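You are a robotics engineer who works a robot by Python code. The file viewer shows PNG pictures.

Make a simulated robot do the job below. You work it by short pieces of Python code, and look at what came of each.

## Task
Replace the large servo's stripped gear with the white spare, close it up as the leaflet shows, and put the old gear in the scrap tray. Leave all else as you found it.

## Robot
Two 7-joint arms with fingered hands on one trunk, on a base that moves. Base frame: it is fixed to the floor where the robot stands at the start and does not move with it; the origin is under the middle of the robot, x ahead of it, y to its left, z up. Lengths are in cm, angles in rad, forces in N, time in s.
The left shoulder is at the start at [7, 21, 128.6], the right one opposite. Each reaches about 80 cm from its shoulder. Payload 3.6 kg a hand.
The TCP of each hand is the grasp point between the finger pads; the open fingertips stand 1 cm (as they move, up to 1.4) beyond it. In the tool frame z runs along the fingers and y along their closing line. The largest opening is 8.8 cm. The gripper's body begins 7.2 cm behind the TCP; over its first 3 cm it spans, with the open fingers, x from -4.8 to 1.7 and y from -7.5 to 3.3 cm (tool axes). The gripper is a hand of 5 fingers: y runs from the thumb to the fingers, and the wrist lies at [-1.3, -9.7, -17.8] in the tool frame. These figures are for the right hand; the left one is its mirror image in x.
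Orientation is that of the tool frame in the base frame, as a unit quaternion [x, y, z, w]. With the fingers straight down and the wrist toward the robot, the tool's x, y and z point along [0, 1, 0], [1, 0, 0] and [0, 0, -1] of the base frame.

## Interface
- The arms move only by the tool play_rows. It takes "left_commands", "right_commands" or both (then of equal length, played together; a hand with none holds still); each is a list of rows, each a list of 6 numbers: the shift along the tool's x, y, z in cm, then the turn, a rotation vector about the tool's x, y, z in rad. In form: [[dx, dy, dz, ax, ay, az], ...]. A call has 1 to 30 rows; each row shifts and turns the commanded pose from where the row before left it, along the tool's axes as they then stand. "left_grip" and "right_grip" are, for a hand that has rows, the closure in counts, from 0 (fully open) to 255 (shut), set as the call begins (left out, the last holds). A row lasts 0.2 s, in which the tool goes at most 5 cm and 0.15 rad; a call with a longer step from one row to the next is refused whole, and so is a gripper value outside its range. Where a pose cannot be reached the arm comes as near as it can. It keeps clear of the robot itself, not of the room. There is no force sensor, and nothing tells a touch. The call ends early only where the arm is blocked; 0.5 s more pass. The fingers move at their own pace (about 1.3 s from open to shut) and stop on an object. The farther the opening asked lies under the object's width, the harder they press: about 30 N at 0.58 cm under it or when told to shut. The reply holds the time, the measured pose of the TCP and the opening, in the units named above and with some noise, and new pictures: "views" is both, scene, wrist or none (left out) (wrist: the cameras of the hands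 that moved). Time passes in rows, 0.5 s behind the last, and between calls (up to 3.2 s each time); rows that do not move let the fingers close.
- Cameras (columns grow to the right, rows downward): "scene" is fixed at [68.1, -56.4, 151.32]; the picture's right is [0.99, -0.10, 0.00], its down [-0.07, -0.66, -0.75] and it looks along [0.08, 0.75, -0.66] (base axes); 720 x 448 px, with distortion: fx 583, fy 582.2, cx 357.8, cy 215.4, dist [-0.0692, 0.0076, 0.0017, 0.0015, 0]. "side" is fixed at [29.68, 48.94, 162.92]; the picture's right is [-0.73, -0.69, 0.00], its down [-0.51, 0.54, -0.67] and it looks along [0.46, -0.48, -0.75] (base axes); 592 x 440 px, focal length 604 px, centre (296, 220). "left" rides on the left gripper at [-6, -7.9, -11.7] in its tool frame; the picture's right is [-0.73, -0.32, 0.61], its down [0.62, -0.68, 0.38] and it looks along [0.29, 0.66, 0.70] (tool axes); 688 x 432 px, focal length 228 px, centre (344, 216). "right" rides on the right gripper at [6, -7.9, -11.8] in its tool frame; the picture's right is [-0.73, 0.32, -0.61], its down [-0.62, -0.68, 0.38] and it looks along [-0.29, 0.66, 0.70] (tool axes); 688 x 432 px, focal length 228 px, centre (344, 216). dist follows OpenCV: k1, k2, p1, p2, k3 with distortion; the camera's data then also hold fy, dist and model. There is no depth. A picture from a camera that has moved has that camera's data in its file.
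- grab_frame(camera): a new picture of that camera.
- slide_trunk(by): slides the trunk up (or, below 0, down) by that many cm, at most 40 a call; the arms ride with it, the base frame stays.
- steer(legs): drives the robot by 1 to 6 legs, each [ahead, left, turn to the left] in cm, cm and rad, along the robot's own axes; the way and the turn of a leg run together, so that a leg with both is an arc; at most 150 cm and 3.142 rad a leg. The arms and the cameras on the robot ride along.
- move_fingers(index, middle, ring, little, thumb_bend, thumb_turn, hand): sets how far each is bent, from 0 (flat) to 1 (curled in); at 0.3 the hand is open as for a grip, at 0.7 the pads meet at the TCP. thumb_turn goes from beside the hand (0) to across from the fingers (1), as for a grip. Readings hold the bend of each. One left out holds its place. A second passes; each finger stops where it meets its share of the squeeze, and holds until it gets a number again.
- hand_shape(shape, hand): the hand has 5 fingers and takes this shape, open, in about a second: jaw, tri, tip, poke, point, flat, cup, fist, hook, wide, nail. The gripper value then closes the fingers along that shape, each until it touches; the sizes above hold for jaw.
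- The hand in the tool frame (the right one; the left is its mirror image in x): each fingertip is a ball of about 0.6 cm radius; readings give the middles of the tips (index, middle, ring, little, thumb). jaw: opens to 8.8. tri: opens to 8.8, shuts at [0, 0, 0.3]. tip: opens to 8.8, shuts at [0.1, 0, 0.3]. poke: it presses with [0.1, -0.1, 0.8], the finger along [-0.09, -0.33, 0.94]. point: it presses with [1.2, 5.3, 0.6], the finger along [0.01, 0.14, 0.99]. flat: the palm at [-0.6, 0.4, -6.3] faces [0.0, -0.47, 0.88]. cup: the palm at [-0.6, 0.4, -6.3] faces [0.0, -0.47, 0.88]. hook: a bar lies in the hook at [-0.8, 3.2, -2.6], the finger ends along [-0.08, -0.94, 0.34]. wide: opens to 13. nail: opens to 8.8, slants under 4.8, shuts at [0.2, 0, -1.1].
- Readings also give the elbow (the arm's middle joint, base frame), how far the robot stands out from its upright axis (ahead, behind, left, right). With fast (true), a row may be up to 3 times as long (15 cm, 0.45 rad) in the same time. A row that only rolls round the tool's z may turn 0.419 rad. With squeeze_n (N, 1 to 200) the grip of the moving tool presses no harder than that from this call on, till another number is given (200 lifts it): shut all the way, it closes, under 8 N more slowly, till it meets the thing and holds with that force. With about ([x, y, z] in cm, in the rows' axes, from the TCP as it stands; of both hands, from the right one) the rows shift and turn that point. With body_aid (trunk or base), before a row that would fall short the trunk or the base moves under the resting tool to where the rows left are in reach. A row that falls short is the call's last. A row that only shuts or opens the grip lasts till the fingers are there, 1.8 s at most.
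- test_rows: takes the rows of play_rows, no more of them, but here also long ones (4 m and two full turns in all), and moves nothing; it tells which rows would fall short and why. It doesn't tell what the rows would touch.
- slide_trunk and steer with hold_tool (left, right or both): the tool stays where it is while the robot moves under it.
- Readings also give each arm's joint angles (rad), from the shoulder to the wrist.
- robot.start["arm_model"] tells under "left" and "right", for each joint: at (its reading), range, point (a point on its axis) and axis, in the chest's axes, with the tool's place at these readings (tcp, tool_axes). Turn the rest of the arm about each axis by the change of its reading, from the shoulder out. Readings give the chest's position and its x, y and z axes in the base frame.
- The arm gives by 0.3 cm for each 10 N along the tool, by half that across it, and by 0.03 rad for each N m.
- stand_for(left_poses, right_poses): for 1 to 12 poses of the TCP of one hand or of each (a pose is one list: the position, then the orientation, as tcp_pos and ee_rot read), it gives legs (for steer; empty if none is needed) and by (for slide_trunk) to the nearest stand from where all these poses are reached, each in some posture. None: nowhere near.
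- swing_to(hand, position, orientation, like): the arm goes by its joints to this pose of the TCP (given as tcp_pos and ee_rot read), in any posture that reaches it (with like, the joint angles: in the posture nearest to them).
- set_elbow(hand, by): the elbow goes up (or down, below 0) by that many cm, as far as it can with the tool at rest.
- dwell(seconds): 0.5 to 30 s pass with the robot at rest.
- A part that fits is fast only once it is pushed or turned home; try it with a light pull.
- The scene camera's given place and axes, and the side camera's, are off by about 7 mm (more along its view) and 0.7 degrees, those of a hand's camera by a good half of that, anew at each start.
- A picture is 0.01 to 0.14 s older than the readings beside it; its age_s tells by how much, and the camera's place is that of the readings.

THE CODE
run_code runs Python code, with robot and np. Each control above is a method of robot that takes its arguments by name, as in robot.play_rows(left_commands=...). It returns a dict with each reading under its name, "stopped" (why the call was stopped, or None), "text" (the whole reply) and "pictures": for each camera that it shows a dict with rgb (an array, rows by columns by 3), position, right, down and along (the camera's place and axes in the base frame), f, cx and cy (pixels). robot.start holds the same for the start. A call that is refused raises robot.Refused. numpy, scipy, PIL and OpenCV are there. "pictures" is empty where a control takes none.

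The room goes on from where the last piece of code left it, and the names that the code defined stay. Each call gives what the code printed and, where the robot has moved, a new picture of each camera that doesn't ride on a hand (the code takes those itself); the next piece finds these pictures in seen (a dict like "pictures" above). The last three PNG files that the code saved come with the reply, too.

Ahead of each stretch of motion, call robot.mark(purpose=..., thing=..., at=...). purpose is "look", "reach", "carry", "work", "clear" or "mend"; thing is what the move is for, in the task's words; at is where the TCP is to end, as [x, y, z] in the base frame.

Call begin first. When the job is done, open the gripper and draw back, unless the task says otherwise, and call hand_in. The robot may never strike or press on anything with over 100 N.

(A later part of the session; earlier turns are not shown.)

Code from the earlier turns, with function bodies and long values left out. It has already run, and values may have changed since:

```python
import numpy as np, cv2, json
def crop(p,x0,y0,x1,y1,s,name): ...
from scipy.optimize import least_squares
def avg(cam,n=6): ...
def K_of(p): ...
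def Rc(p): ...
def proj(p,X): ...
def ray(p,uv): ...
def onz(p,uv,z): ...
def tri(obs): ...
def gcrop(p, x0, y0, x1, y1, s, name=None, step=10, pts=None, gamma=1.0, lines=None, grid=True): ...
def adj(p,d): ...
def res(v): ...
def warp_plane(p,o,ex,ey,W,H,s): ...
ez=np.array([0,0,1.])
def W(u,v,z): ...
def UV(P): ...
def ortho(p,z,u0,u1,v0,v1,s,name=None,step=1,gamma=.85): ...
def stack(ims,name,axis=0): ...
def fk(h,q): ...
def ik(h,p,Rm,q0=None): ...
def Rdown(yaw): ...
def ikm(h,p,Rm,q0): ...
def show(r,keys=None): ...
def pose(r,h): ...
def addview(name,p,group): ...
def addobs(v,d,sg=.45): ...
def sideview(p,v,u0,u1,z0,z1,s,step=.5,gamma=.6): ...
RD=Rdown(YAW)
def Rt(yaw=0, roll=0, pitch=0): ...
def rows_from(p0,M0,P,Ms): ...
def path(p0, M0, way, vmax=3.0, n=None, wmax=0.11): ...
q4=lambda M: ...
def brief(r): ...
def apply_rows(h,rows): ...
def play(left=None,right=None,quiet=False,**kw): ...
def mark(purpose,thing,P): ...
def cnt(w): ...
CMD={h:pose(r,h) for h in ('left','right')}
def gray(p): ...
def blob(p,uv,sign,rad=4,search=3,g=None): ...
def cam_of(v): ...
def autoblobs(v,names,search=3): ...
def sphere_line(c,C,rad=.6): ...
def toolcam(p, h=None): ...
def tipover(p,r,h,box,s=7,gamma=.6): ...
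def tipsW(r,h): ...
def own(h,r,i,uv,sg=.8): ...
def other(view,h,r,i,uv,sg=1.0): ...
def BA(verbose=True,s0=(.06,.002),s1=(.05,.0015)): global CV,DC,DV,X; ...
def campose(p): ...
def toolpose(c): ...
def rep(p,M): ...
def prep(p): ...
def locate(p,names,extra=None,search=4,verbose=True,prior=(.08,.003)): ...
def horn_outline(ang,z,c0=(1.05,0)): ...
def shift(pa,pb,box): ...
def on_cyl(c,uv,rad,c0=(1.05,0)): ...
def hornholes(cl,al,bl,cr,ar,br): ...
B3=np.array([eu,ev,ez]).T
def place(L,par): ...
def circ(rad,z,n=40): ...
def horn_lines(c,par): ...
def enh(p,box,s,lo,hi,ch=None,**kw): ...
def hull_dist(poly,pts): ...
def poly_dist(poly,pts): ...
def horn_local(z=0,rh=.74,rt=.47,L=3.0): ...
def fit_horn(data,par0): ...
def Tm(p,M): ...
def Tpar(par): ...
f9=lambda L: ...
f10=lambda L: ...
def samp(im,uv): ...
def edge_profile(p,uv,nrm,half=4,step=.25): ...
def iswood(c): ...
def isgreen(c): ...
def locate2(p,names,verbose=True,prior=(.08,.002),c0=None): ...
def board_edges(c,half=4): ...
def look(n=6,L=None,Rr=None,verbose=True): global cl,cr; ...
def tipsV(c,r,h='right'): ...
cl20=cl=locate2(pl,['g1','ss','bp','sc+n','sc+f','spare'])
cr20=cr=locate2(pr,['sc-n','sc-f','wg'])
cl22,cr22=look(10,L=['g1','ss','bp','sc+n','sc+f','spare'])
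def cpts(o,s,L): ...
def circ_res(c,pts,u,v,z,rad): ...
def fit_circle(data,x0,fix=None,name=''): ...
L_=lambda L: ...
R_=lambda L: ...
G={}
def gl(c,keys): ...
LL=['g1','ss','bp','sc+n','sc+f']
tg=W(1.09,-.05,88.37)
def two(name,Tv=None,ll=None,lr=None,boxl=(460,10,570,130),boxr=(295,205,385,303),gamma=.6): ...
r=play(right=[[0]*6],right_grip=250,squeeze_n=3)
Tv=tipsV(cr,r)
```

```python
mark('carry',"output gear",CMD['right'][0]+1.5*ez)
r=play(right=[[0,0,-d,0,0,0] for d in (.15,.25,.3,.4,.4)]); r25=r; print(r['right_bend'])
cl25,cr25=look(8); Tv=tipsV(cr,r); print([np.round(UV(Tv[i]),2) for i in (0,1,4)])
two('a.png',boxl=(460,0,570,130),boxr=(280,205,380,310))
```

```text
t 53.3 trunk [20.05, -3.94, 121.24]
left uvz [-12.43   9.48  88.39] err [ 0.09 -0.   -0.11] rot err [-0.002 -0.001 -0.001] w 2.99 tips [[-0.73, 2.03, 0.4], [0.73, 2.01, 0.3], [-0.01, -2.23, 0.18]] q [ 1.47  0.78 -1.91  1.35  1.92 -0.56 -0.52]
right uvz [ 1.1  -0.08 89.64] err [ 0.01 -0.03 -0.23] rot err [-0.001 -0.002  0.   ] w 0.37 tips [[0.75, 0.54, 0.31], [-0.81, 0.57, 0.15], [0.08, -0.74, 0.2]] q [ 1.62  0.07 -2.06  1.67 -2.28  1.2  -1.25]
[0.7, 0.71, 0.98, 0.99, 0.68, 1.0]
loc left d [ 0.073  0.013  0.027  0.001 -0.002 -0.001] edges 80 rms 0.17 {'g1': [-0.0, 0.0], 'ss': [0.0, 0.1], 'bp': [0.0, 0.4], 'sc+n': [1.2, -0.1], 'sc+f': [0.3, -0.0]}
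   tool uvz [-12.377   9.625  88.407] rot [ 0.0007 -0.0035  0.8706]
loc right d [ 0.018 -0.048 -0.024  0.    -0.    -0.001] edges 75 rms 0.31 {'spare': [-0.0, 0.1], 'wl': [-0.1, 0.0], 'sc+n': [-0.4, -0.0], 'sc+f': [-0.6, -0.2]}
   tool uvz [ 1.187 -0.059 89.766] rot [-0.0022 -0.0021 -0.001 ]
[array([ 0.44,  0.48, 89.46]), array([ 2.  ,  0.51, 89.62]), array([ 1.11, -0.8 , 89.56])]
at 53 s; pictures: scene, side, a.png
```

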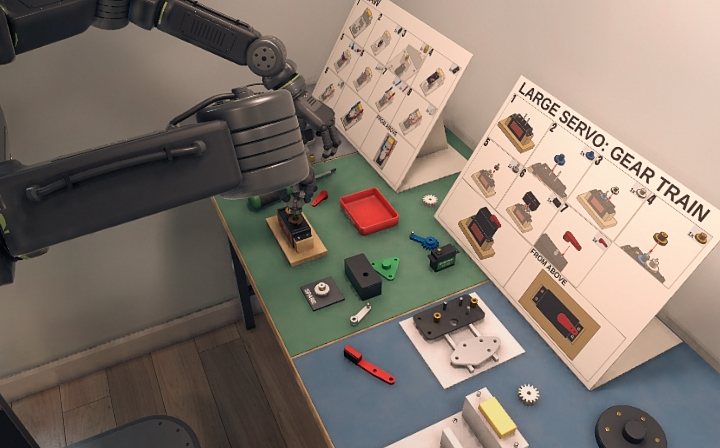

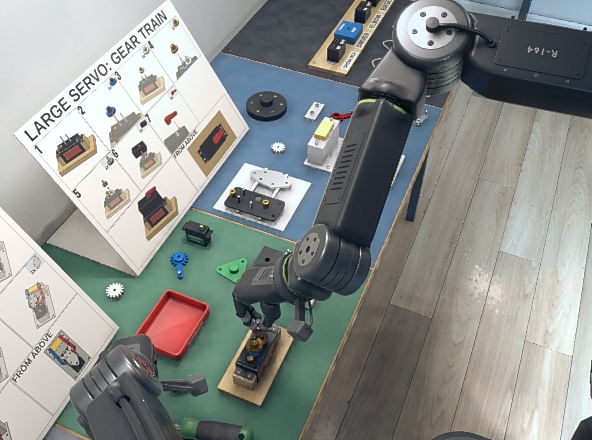

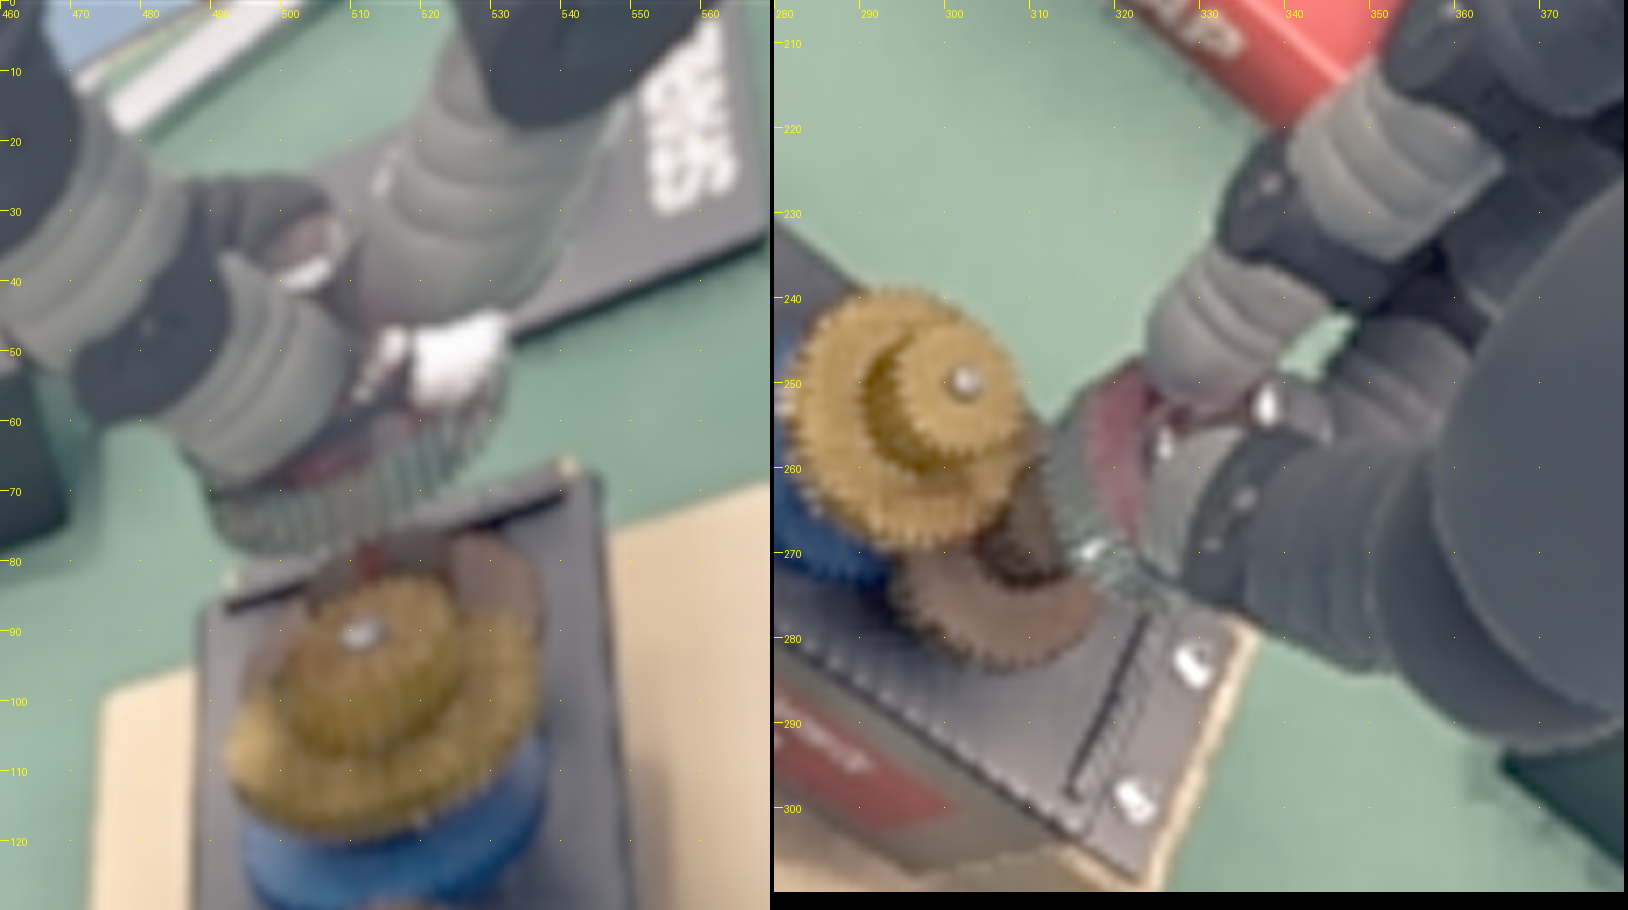

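```python
def gpose(par): # centre of the bottom face (u,v,z) and lean of the axis toward u and v
    a=np.array([par[3],par[4],1.]); a/=np.linalg.norm(a); k=np.cross([0,0,1.],a); s=np.linalg.norm(k)
    return np.r_[par[:3],k/s*np.arcsin(s) if s>1e-9 else np.zeros(3)]
def gcirc(c,par,rad,h,n=72): return proj(c,place(circ(rad,h,n),gpose(par)))
def fit_gear(data,x0,prior=None,name='',sig0=.4):
    # data: (cam, [(rad,h),...] or point height, pts, sigma)
    x0=np.array(x0,float)
    def f(x):
        r=[]
        for c,m,pts,sg in data:
            if isinstance(m,list): r.append(poly_dist(np.concatenate([gcirc(c,x,*k) for k in m]),pts)/sg)
            else: r.append((proj(c,place([0,0,m],gpose(x)))[0]-pts)/sg)
        if prior is not None: r.append((x-x0)/prior)
        return np.concatenate(r)
    s=least_squares(f,x0,loss='soft_l1',x_scale=[1,1,1,.5,.5]); sd=np.sqrt(np.diag(np.linalg.inv(s.jac.T@s.jac)))
    print(name,'bottom',s.x[:3].round(3),'lean deg',np.degrees(s.x[3:]).round(1),'sd',sd[:3].round(3),np.degrees(sd[3:]).round(1),'rms',np.sqrt((s.fun**2).mean()).round(2)); return s.x
OUT=[(1.16,0),(1.16,.59),(.59,.85),(.38,2.05)]
g25=fit_gear([(cl,OUT[:2],[(490,73),(494,78),(501,79.5),(510,77.5),(520,72.5),(528,65),(532,57),(532.5,50)],.5),(cl,[OUT[1]],[(497,70),(505,69.5),(513,65),(521,59.5)],.8),
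 (cr,OUT[:2],[(311.5,260),(312.5,255),(316,251),(322,247),(313,267),(317,272),(324,277)],.5),(cl,2.05,(502.5,35.8),.8),(cr,2.05,(341.3,253.5),.8)],[1.1,0,87.9,0,.1],name='output')
two('a.png',ll=[gcirc(cl,g25,*k) for k in OUT],lr=[gcirc(cr,g25,*k) for k in OUT],boxl=(460,0,570,130),boxr=(280,205,380,310))
```

```text
output bottom [ 1.33   0.063 87.697] lean deg [-1.2  5.6] sd [0.039 0.032 0.045] [2.3 1.5] rms 1.32
at 53 s; pictures: a.png
```

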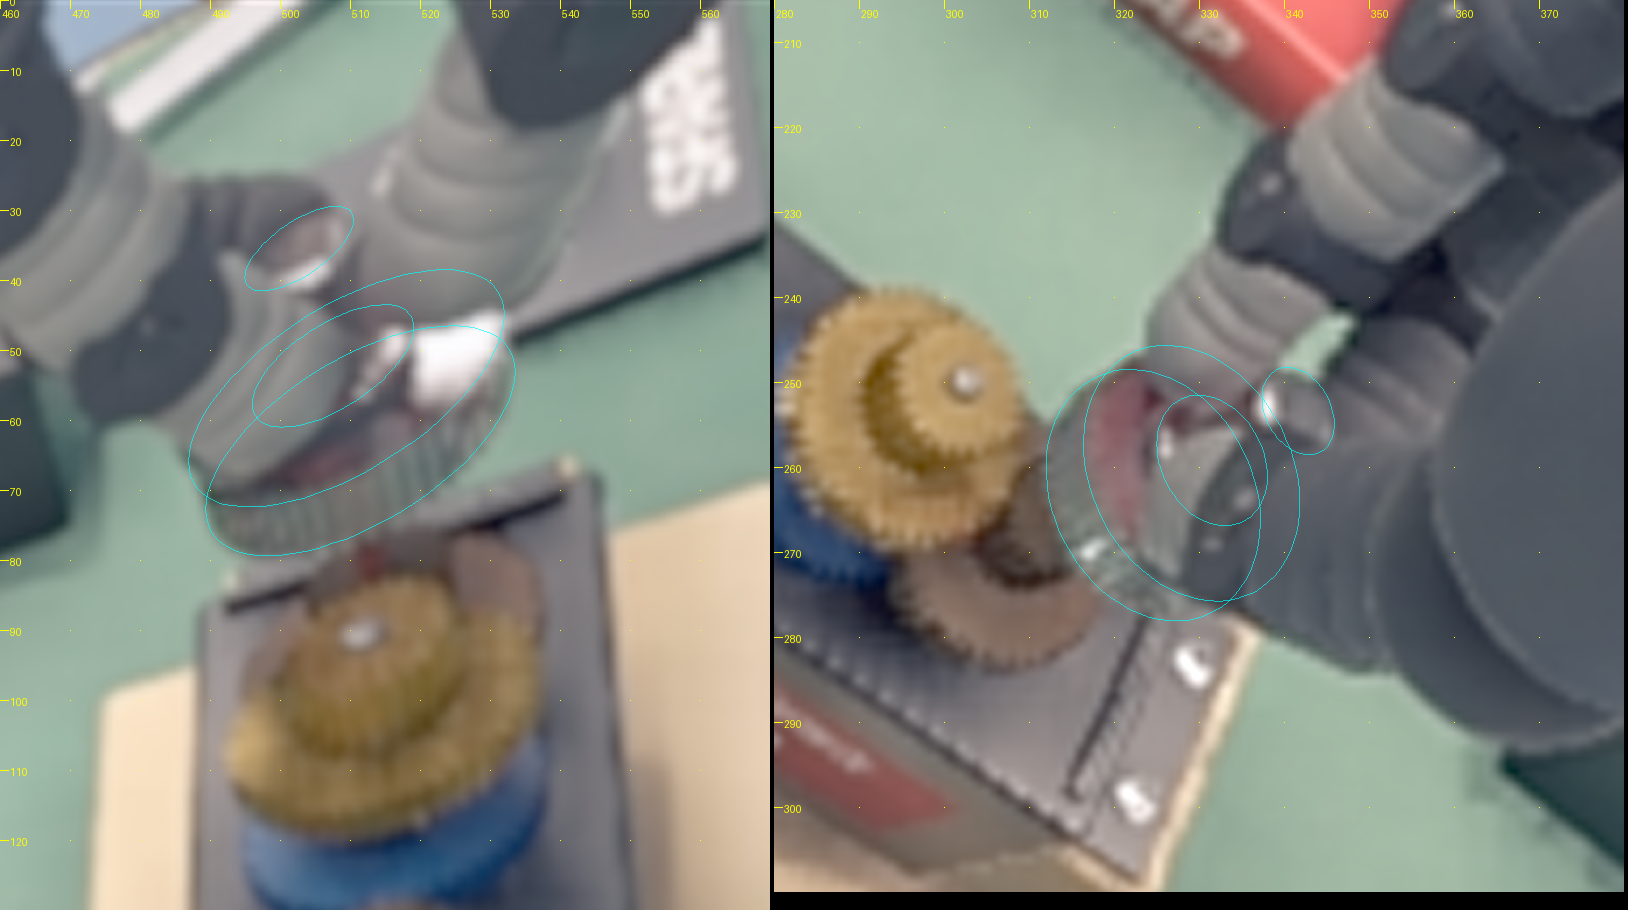

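```python
tg=W(9,-6,82.1)
rows=path(*CMD['right'],[(W(4.5,-2.6,89.9),RD),(W(8.7,-5.8,85),RD),(tg,RD)],n=10)
t=robot.test_rows(right_commands=rows); print(t['text'])
mark('carry',"output gear",tg)
r=play(right=rows); r26=r
cl26,cr26=look(6,Rr=['spare','wl','sc-n','sc-f','g2','g3']); Tv=tipsV(cr,r); print([np.round(UV(Tv[i]),2) for i in (0,1,4)])
two('a.png',boxl=(560,0,670,100),boxr=(280,205,380,310))
```

```text
every row is in reach
right fingertips at the last pose, as now bent (base frame): [[62.3, 10.6, 81.6], [62.9, 9.2, 81.7], [62.3, 7.6, 87.0], [62.6, 6.6, 87.5], [61.3, 9.5, 81.7]]
t 55.9 trunk [20.14, -3.83, 121.26]
left uvz [-12.41   9.48  88.39] err [ 0.11 -0.01 -0.11] rot err [-0.002 -0.004 -0.001] w 2.99 tips [[-0.73, 2.03, 0.4], [0.73, 2.01, 0.3], [-0.01, -2.23, 0.18]] q [ 1.47  0.78 -1.91  1.35  1.92 -0.56 -0.52]
right uvz [ 8.98 -6.13 82.02] err [-0.02 -0.13 -0.08] rot err [-0.001 -0.002  0.   ] w 0.31 tips [[0.72, 0.5, 0.29], [-0.75, 0.5, 0.25], [0.08, -0.74, 0.2]] q [ 1.49  0.24 -2.23  1.91 -2.59  1.23 -1.02]
loc left d [ 0.059  0.013  0.028  0.001 -0.002 -0.001] edges 80 rms 0.16 {'g1': [0.0, -0.0], 'ss': [0.0, 0.1], 'bp': [0.1, 0.3], 'sc+n': [0.8, -0.1], 'sc+f': [0.2, 0.0]}
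   tool uvz [-12.366   9.628  88.423] rot [ 0.001  -0.0031  0.8707]
loc right d [-0.007 -0.079 -0.069 -0.001  0.001 -0.001] edges 65 rms 0.13 {'sc-n': [-0.5, -0.1], 'sc-f': [-0.1, 0.2], 'g2': [-0.1, -1.1]}
   tool uvz [ 9.044 -6.083 82.112] rot [-0.0025 -0.0014 -0.0025]
[array([ 8.32, -5.58, 81.82]), array([ 9.79, -5.58, 81.86]), array([ 8.97, -6.82, 81.91])]
at 56 s; pictures: scene, side, a.png
```

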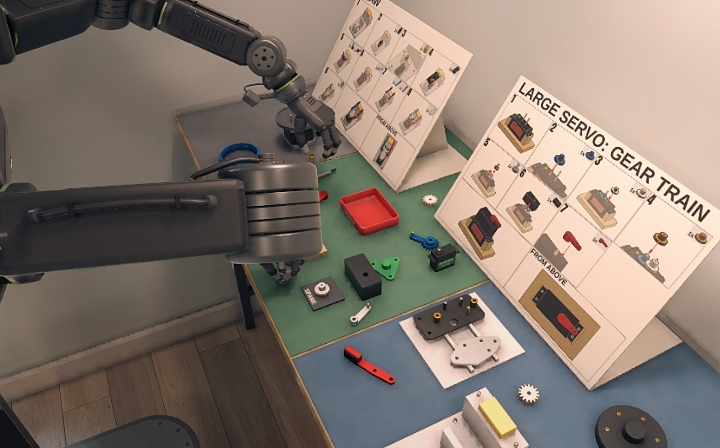

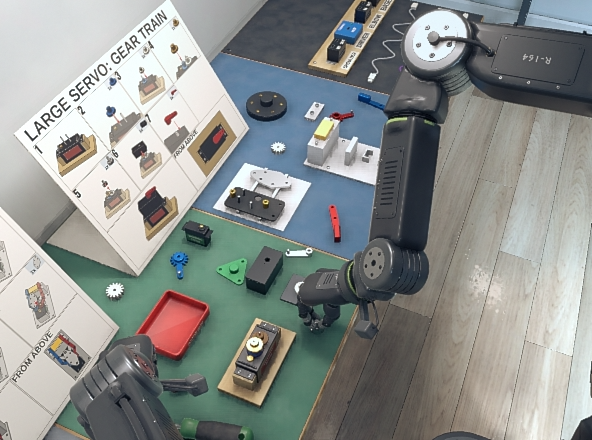

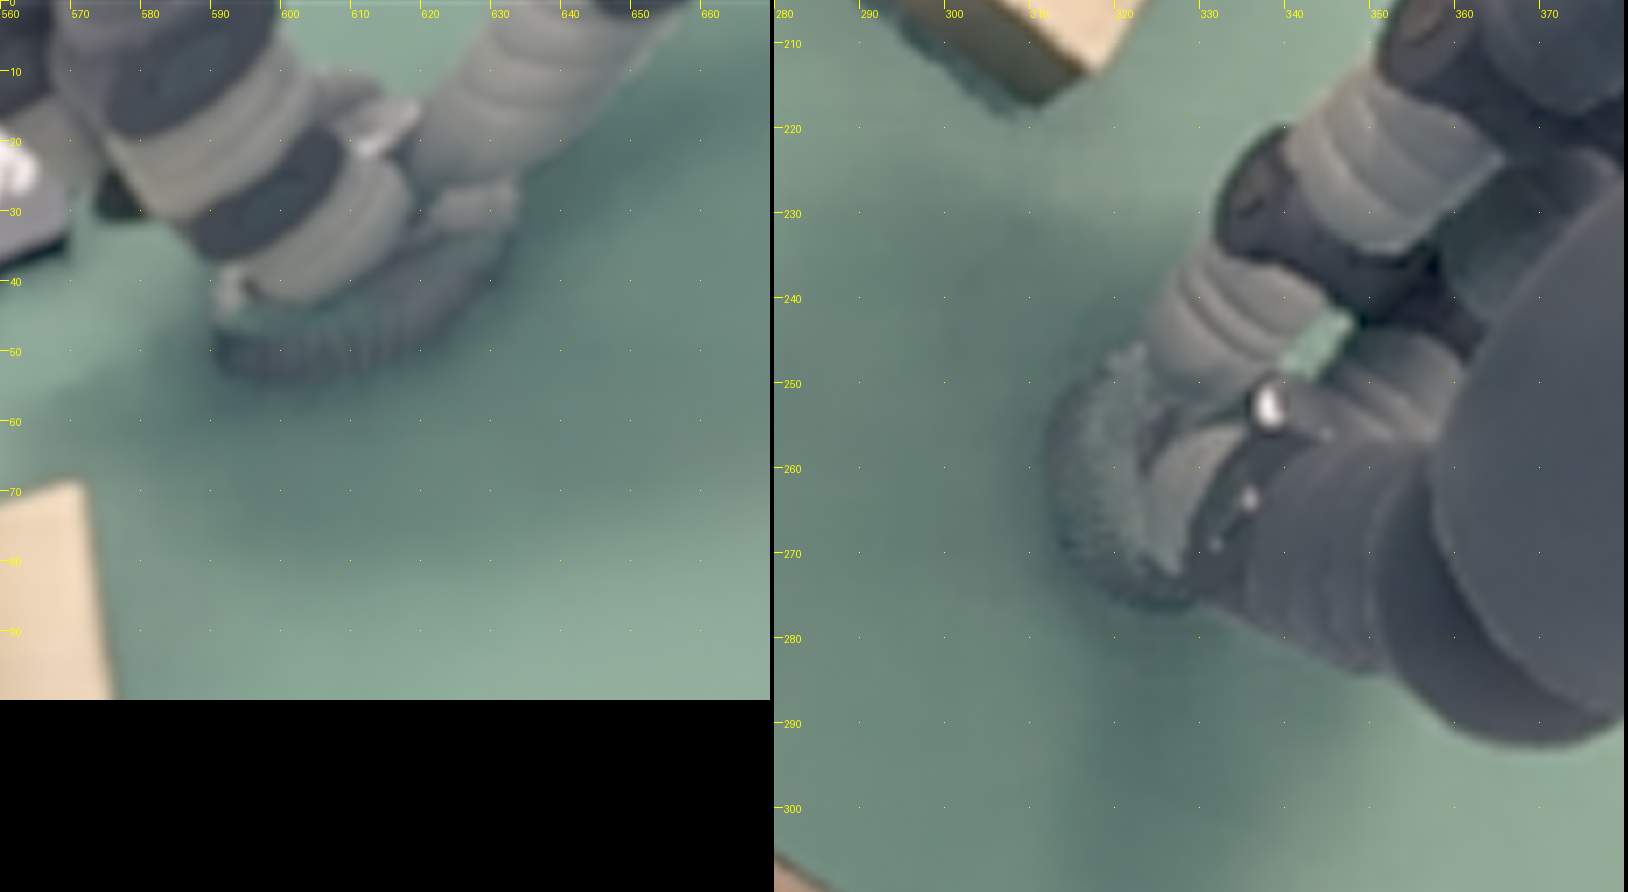

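```python
mark('clear',"output gear",W(9,-6,85))
r=play(right=[[0]*6],right_grip=cnt(2.0),quiet=True)
pr=avg('right',5); cr27=locate2(pr,['sc-n','sc-f']); pl=avg('left',5); cl27=locate2(pl,LL)
tg=W(-.606,-.02,88.9)
mark('reach',"brass gear",W(-.606,0,87.3))
rows=path(*CMD['right'],[(W(8.9,-5.9,84.6),RD),(W(4.5,-2.9,89.6),RD),(W(.2,-.4,89.9),RD),(tg,RD)],n=11)
r=play(right=rows); r28=r
cl28,cr28=look(8); Tv=tipsV(cr,r); print([np.round(UV(Tv[i]),2) for i in (0,1,4)])
two('a.png',boxl=(460,20,570,150),boxr=(290,215,390,320))
stack([gcrop(cl28,570,0,650,70,9,gamma=.6,step=5),gcrop(cr27,300,235,360,290,11,gamma=.6,step=5)],'b.png',1)
```

```text
loc right d [-0.013 -0.076 -0.061 -0.001  0.001 -0.001] edges 64 rms 0.13 {'sc-n': [0.0, -0.1], 'sc-f': [-0.0, 0.0]}
   tool uvz [ 9.04  -6.068 82.114] rot [-0.0031 -0.001  -0.0017]
loc left d [ 0.069  0.012  0.015  0.001 -0.001 -0.002] edges 80 rms 0.14 {'g1': [0.1, -0.1], 'ss': [0.1, 0.0], 'bp': [0.0, 0.3], 'sc+n': [0.9, -0.4], 'sc+f': [0.3, -0.1]}
   tool uvz [-12.366   9.617  88.422] rot [ 0.0005 -0.0029  0.8707]
t 60.0 trunk [20.33, -3.84, 121.17]
left uvz [-12.44   9.5   88.38] err [ 0.09  0.01 -0.12] rot err [-0.002 -0.004  0.001] w 2.99 tips [[-0.73, 2.03, 0.4], [0.73, 2.01, 0.3], [-0.01, -2.23, 0.18]] q [ 1.47  0.78 -1.91  1.35  1.92 -0.56 -0.51]
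right uvz [-0.49 -0.08 88.61] err [ 0.11 -0.06 -0.29] rot err [-0.002 -0.003  0.   ] w 2.1 tips [[0.78, 1.66, 0.22], [-0.79, 1.62, 0.28], [0.02, -1.62, 0.19]] q [ 1.58  0.02 -2.05  1.6  -2.28  1.2  -1.25]
loc left d [ 0.073  0.012  0.019  0.002 -0.001 -0.001] edges 73 rms 0.2 {'g1': [-0.1, 0.0], 'ss': [0.1, 0.1], 'bp': [-0.1, 0.5], 'sc+n': [0.8, -0.1], 'sc+f': [0.3, -0.0]}
   tool uvz [-12.386   9.633  88.414] rot [ 0.0007 -0.0028  0.8703]
loc right d [ 0.028 -0.099  0.031  0.    -0.002 -0.   ] edges 63 rms 0.46 {'spare': [0.1, -0.1], 'wl': [0.0, 0.1], 'sc+n': [-0.8, -0.6], 'sc+f': [-0.8, -0.4]}
   tool uvz [-0.49  -0.074 88.72 ] rot [-0.0011 -0.0031 -0.0005]
[array([-1.27,  1.59, 88.5 ]), array([ 0.3 ,  1.55, 88.44]), array([-0.51, -1.69, 88.53])]
at 60 s; pictures: scene, side, a.png, b.png
```

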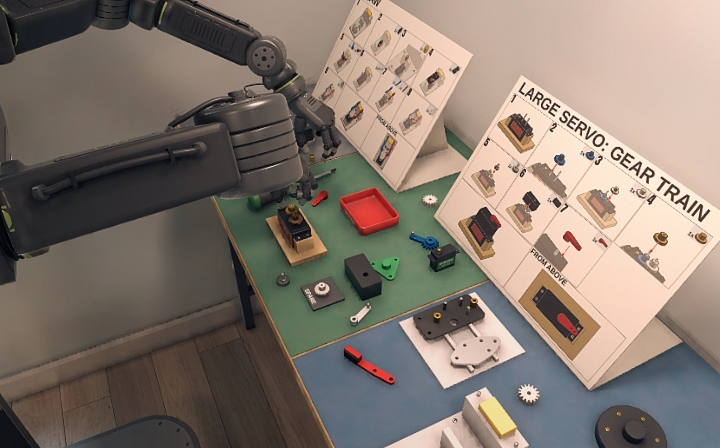

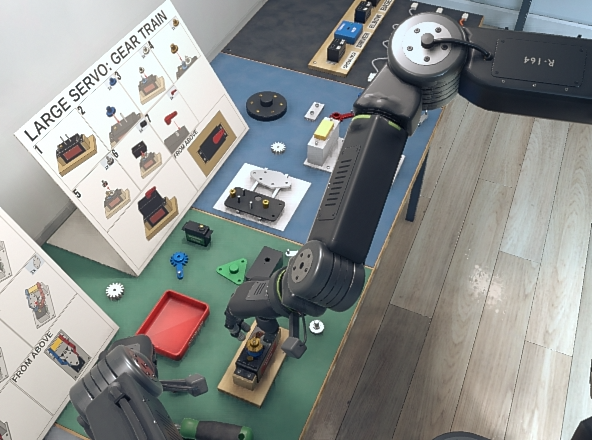

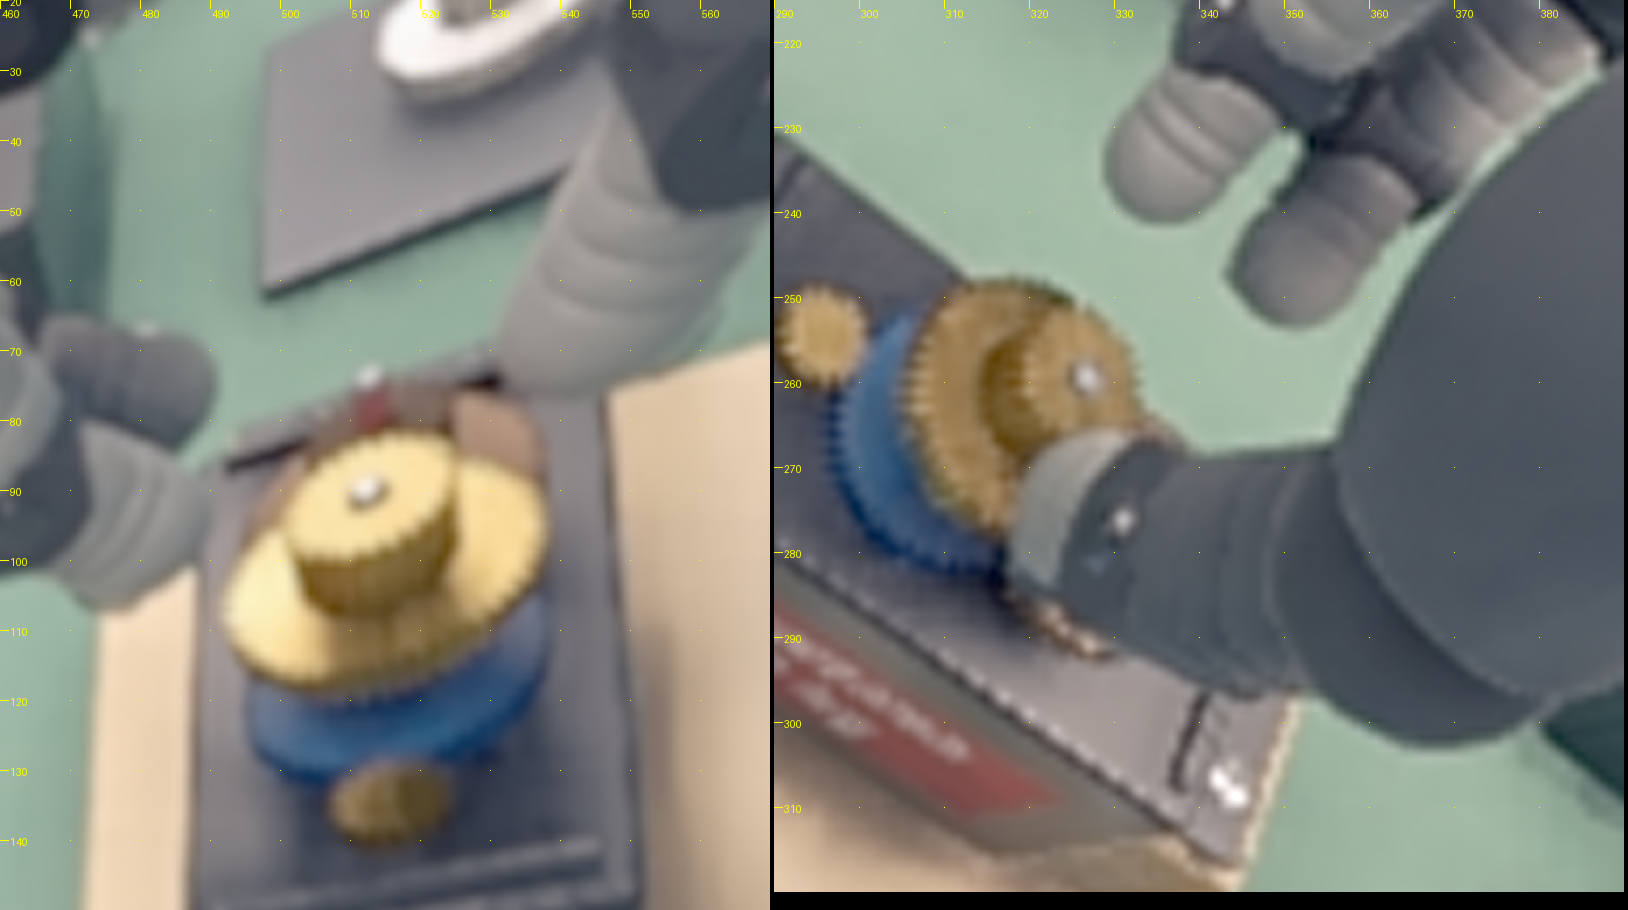

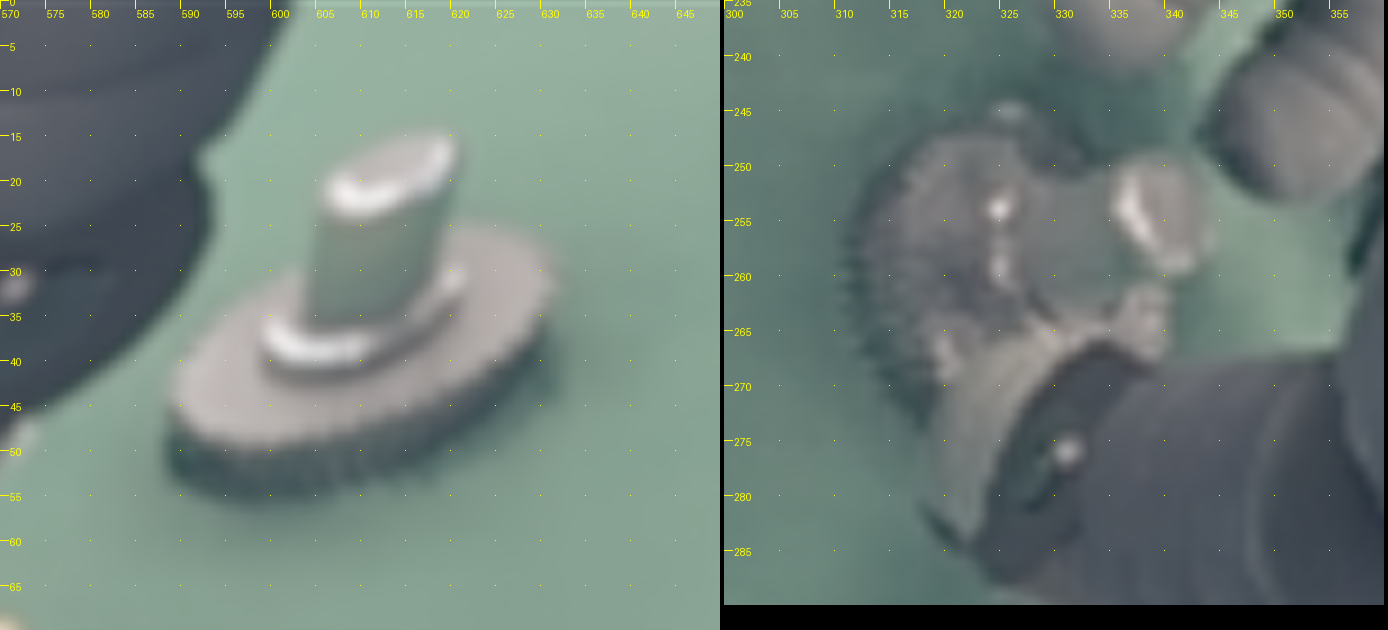

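```python
P,e=tri([(cl28,(613.3,19)),(cr27,(339.6,254.3))]); print('output shaft top',UV(P),e); OUT_XY=UV(P)
print('pin2 top',[UV(onz(cl28,(513,73.8),z)).round(2) for z in (87.0,87.1,87.2,87.3)])
CMD['right']=toolpose(cr28)
tg=W(-.606,-.02,87.27)
mark('reach',"brass gear",tg)
r=play(right=path(*CMD['right'],[(tg,RD)],n=4)); r29=r
cl29,cr29=look(6); Tv=tipsV(cr,r); print([np.round(UV(Tv[i]),2) for i in (0,1,4)])
two('a.png',Tv,boxl=(460,30,570,150),boxr=(295,210,390,310))
```

```text
output shaft top [ 9.08819201 -5.82731896 81.96182188] [ 0.1  0.1  0.2 -0. ]
pin2 top [array([ 1.12, -0.02, 87.  ]), array([ 1.  , -0.02, 87.1 ]), array([ 0.88, -0.03, 87.2 ]), array([ 0.76, -0.04, 87.3 ])]
t 61.2 trunk [20.33, -3.86, 121.17]
left uvz [-12.43   9.48  88.39] err [ 0.09 -0.   -0.11] rot err [-0.002 -0.001  0.001] w 2.99 tips [[-0.73, 2.03, 0.4], [0.73, 2.01, 0.3], [-0.01, -2.23, 0.18]] q [ 1.47  0.78 -1.91  1.35  1.92 -0.56 -0.52]
right uvz [-0.59 -0.01 87.28] err [0.02 0.01 0.01] rot err [-0.001 -0.002  0.   ] w 2.1 tips [[0.78, 1.66, 0.22], [-0.79, 1.62, 0.28], [0.02, -1.62, 0.19]] q [ 1.55  0.   -2.07  1.57 -2.31  1.18 -1.25]
loc left d [ 0.064  0.013  0.018  0.002 -0.002 -0.001] edges 67 rms 0.21 {'g1': [-0.0, 0.0], 'ss': [-0.1, 0.3], 'bp': [0.1, 0.2], 'sc+n': [1.1, -0.0], 'sc+f': [0.3, -0.4]}
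   tool uvz [-12.39    9.622  88.414] rot [ 0.0012 -0.0034  0.87  ]
loc right d [ 0.08  -0.082 -0.044  0.    -0.001  0.   ] edges 61 rms 0.19 {'spare': [0.1, -0.0], 'wl': [-0.1, -0.0], 'sc+n': [-1.0, -0.8], 'sc+f': [-0.7, -0.5]}
   tool uvz [-0.59   0.021 87.369] rot [-0.0034 -0.0035 -0.0006]
[array([-1.37,  1.68, 87.15]), array([ 0.2 ,  1.64, 87.1 ]), array([-0.61, -1.6 , 87.17])]
at 61 s; pictures: scene, side, a.png
```

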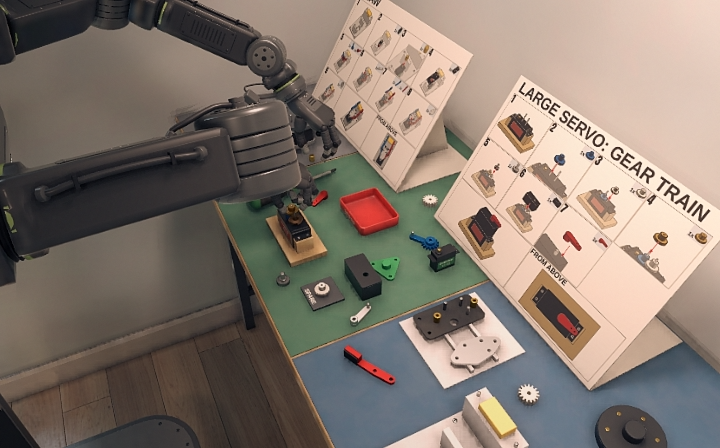

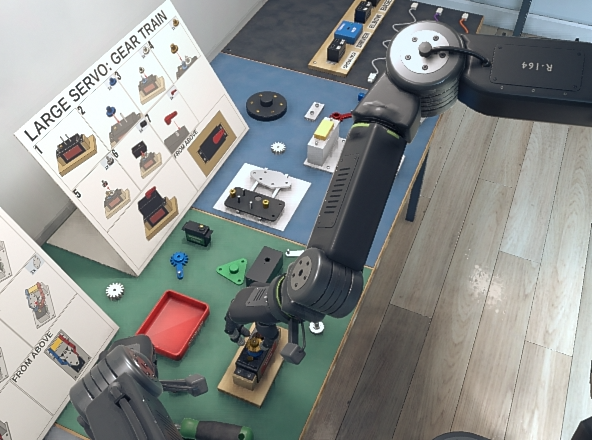

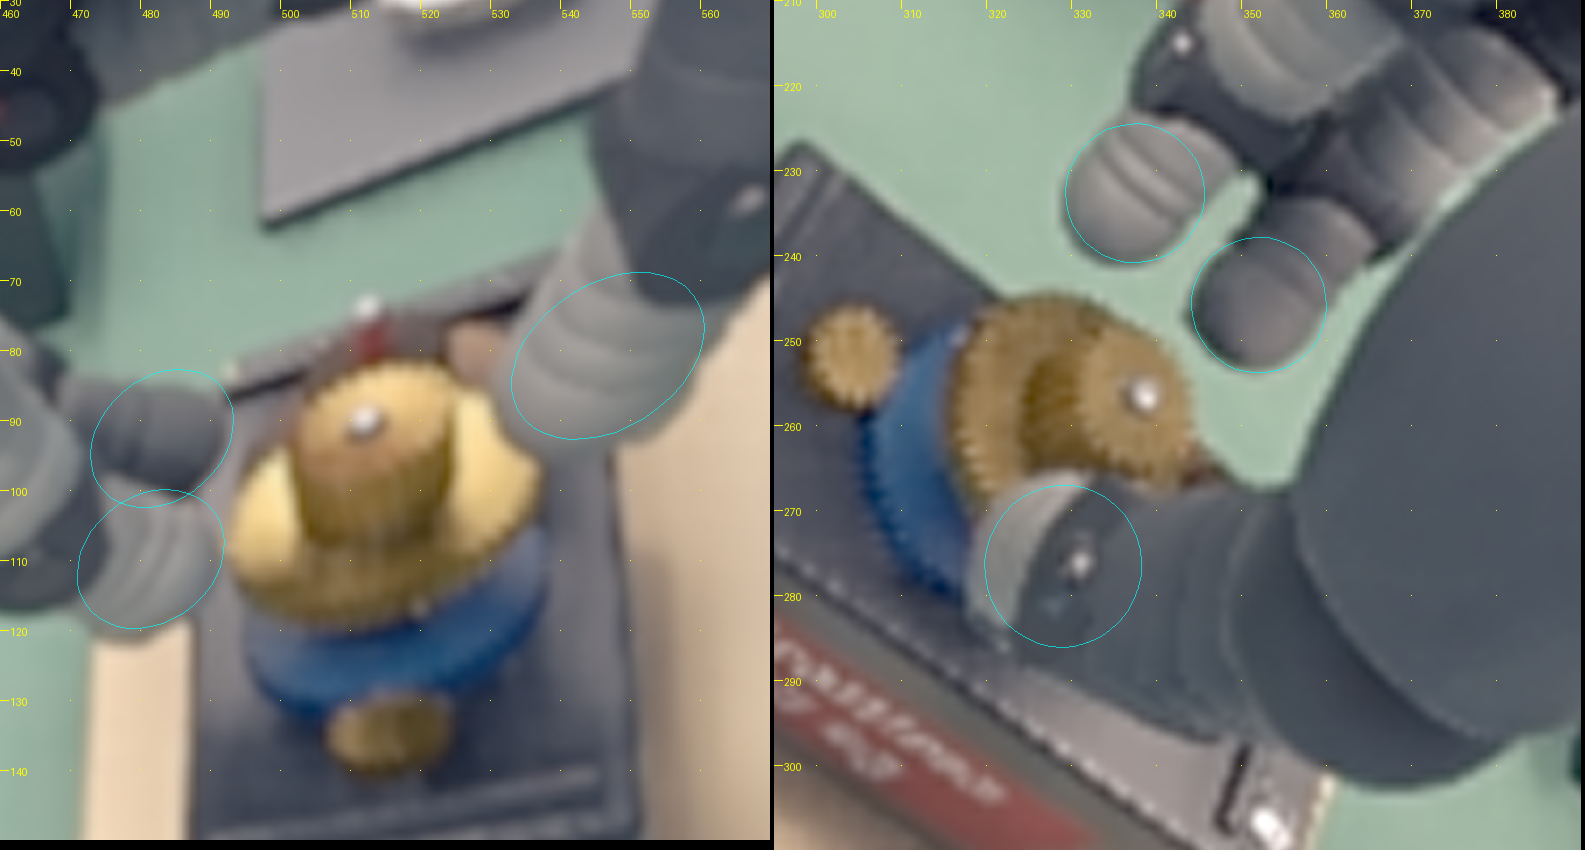

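```python
mark('reach',"brass gear",CMD['right'][0]-.1*ez)
r=play(right=[[0,0,.1,0,0,0],[0]*6,[0]*6,[0]*6],right_grip=250,squeeze_n=3); r30=r; print(r['right_bend'])
cl30,cr30=look(6); Tv=tipsV(cr,r); print([np.round(UV(Tv[i]),2) for i in (0,1,4)])
two('a.png',Tv,boxl=(460,30,570,150),boxr=(295,210,390,310))
```

```text
t 62.7 trunk [20.12, -4.0, 121.24]
left uvz [-12.42   9.45  88.41] err [ 0.1  -0.04 -0.09] rot err [-0.002 -0.001  0.001] w 2.99 tips [[-0.73, 2.03, 0.4], [0.73, 2.01, 0.3], [-0.01, -2.23, 0.18]] q [ 1.47  0.78 -1.9   1.35  1.92 -0.56 -0.52]
right uvz [-0.51  0.03 87.27] err [0.1  0.05 0.1 ] rot err [ 0.004  0.002 -0.003] w 1.13 tips [[0.71, 0.89, 0.23], [-0.82, 1.07, 0.37], [0.07, -1.19, 0.17]] q [ 1.55  0.   -2.07  1.56 -2.3   1.18 -1.26]
[0.69, 0.65, 0.98, 0.99, 0.65, 1.0]
loc left d [ 0.067  0.002  0.017  0.001 -0.002 -0.001] edges 69 rms 0.2 {'g1': [-0.0, 0.0], 'ss': [0.0, 0.2], 'bp': [0.0, 0.2], 'sc+n': [0.9, -0.2], 'sc+f': [0.3, -0.1]}
   tool uvz [-12.368   9.591  88.434] rot [ 0.0006 -0.0031  0.8704]
loc right d [-0.038 -0.12   0.096 -0.001  0.    -0.001] edges 61 rms 0.19 {'spare': [-0.0, -0.1], 'wl': [-0.1, 0.1], 'sc+n': [-1.0, -0.7], 'sc+f': [-0.4, -0.1]}
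   tool uvz [-0.652  0.018 87.345] rot [ 0.0053  0.0012 -0.0014]
[array([-1.36,  0.91, 87.11]), array([ 0.17,  1.09, 86.97]), array([-0.72, -1.17, 87.18])]
at 63 s; pictures: scene, side, a.png
```

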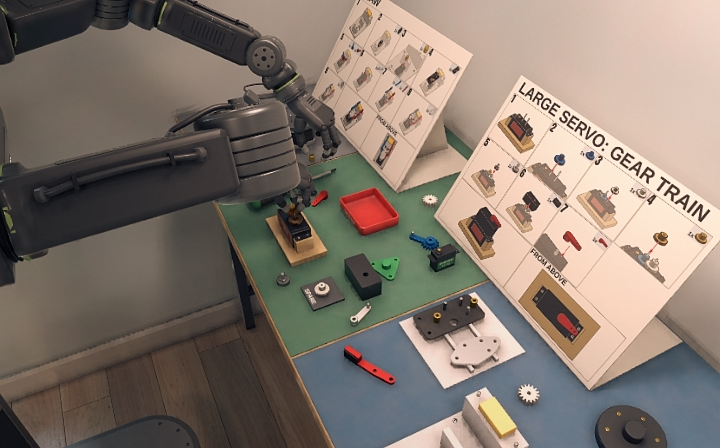

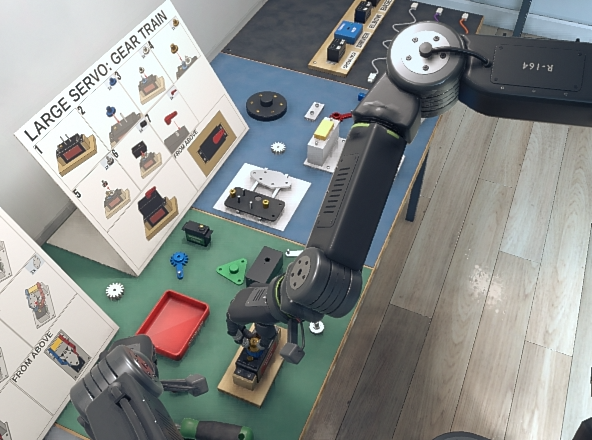

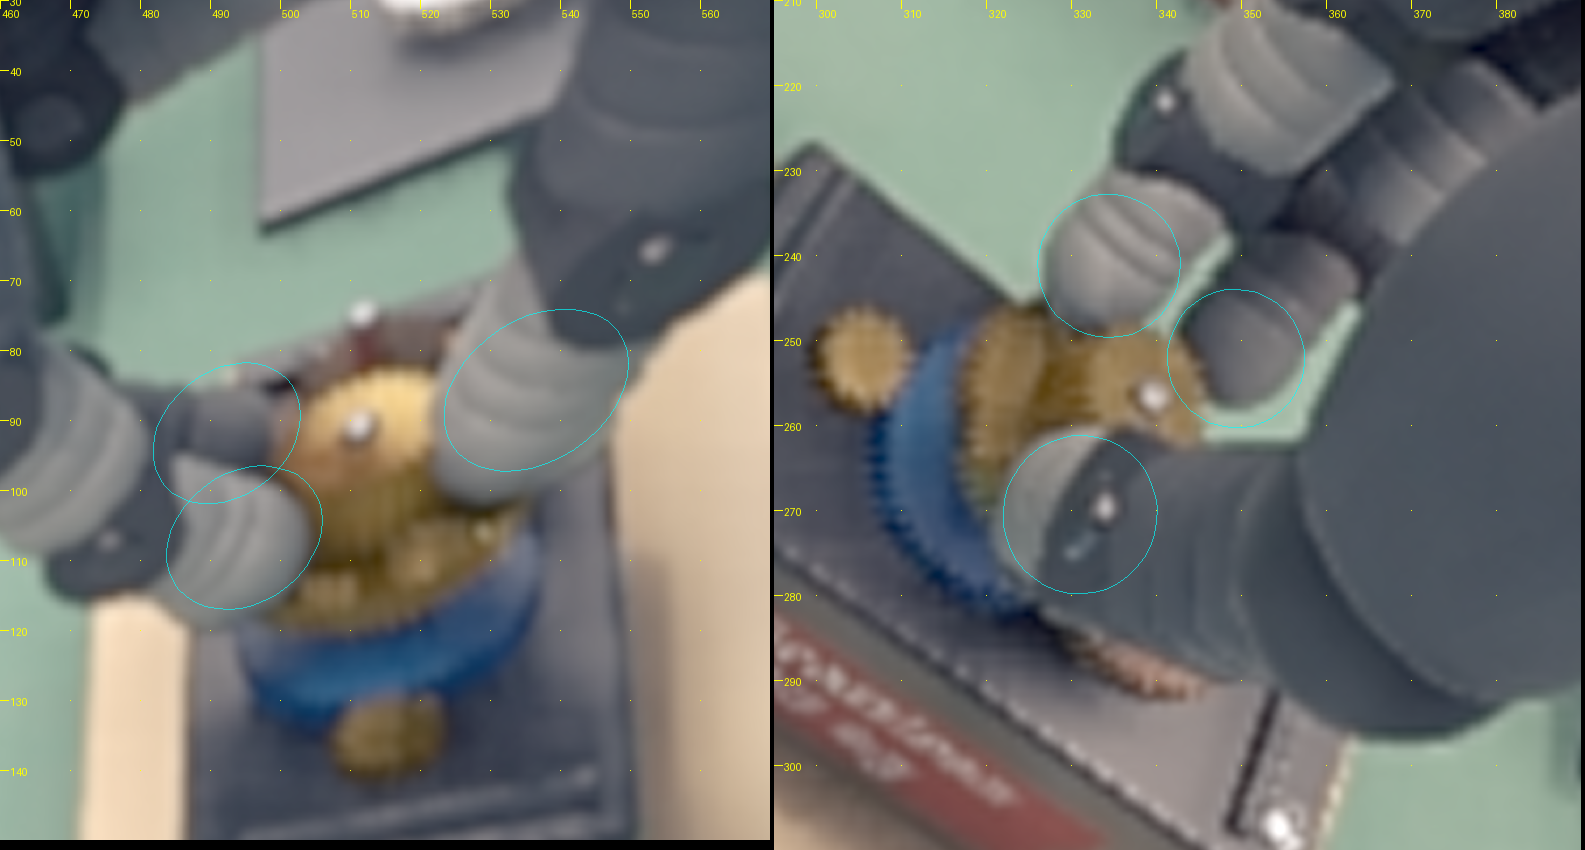

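```python
BR_REF=dict(cl=cl30,cr=cr30,cmd=CMD['right'])
mark('carry',"brass gear",CMD['right'][0]+2.2*ez)
r=play(right=[[0,0,-d,0,0,0] for d in (.2,.3,.35,.4,.45,.5)]); r31=r; print(r['right_bend'])
cl31,cr31=look(8); Tv=tipsV(cr,r); print([np.round(UV(Tv[i]),2) for i in (0,1,4)])
two('a.png',boxl=(460,20,570,150),boxr=(275,210,380,315))
```

```text
t 64.7 trunk [20.24, -3.98, 121.21]
left uvz [-12.43   9.48  88.38] err [ 0.09 -0.   -0.12] rot err [-0.001 -0.003  0.001] w 2.99 tips [[-0.73, 2.03, 0.4], [0.73, 2.01, 0.3], [-0.01, -2.23, 0.18]] q [ 1.47  0.78 -1.91  1.35  1.92 -0.56 -0.52]
right uvz [-0.71  0.18 89.26] err [-0.1   0.2  -0.11] rot err [ 0.004 -0.001  0.   ] w 0.63 tips [[0.7, 0.84, 0.26], [-0.66, 0.87, 0.26], [0.01, -0.63, 0.14]] q [ 1.59  0.02 -2.04  1.6  -2.26  1.2  -1.27]
[0.69, 0.68, 0.96, 0.97, 0.67, 1.0]
loc left d [ 0.065  0.01   0.028  0.001 -0.002 -0.001] edges 78 rms 0.17 {'g1': [-0.1, 0.0], 'ss': [0.1, 0.1], 'bp': [0.0, 0.4], 'sc+n': [1.1, -0.1], 'sc+f': [0.4, 0.0]}
   tool uvz [-12.38    9.631  88.412] rot [ 0.0008 -0.0033  0.8705]
loc right d [-0.011 -0.052  0.042  0.001 -0.    -0.001] edges 65 rms 0.35 {'spare': [-0.1, -0.2], 'wl': [-0.1, 0.2], 'sc+n': [-1.0, -0.7], 'sc+f': [-0.6, -0.5]}
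   tool uvz [-0.635  0.073 89.333] rot [ 0.0049  0.0003 -0.0014]
[array([-1.34,  0.91, 89.07]), array([ 0.02,  0.94, 89.07]), array([-0.64, -0.56, 89.2 ])]
at 65 s; pictures: scene, side, a.png
```

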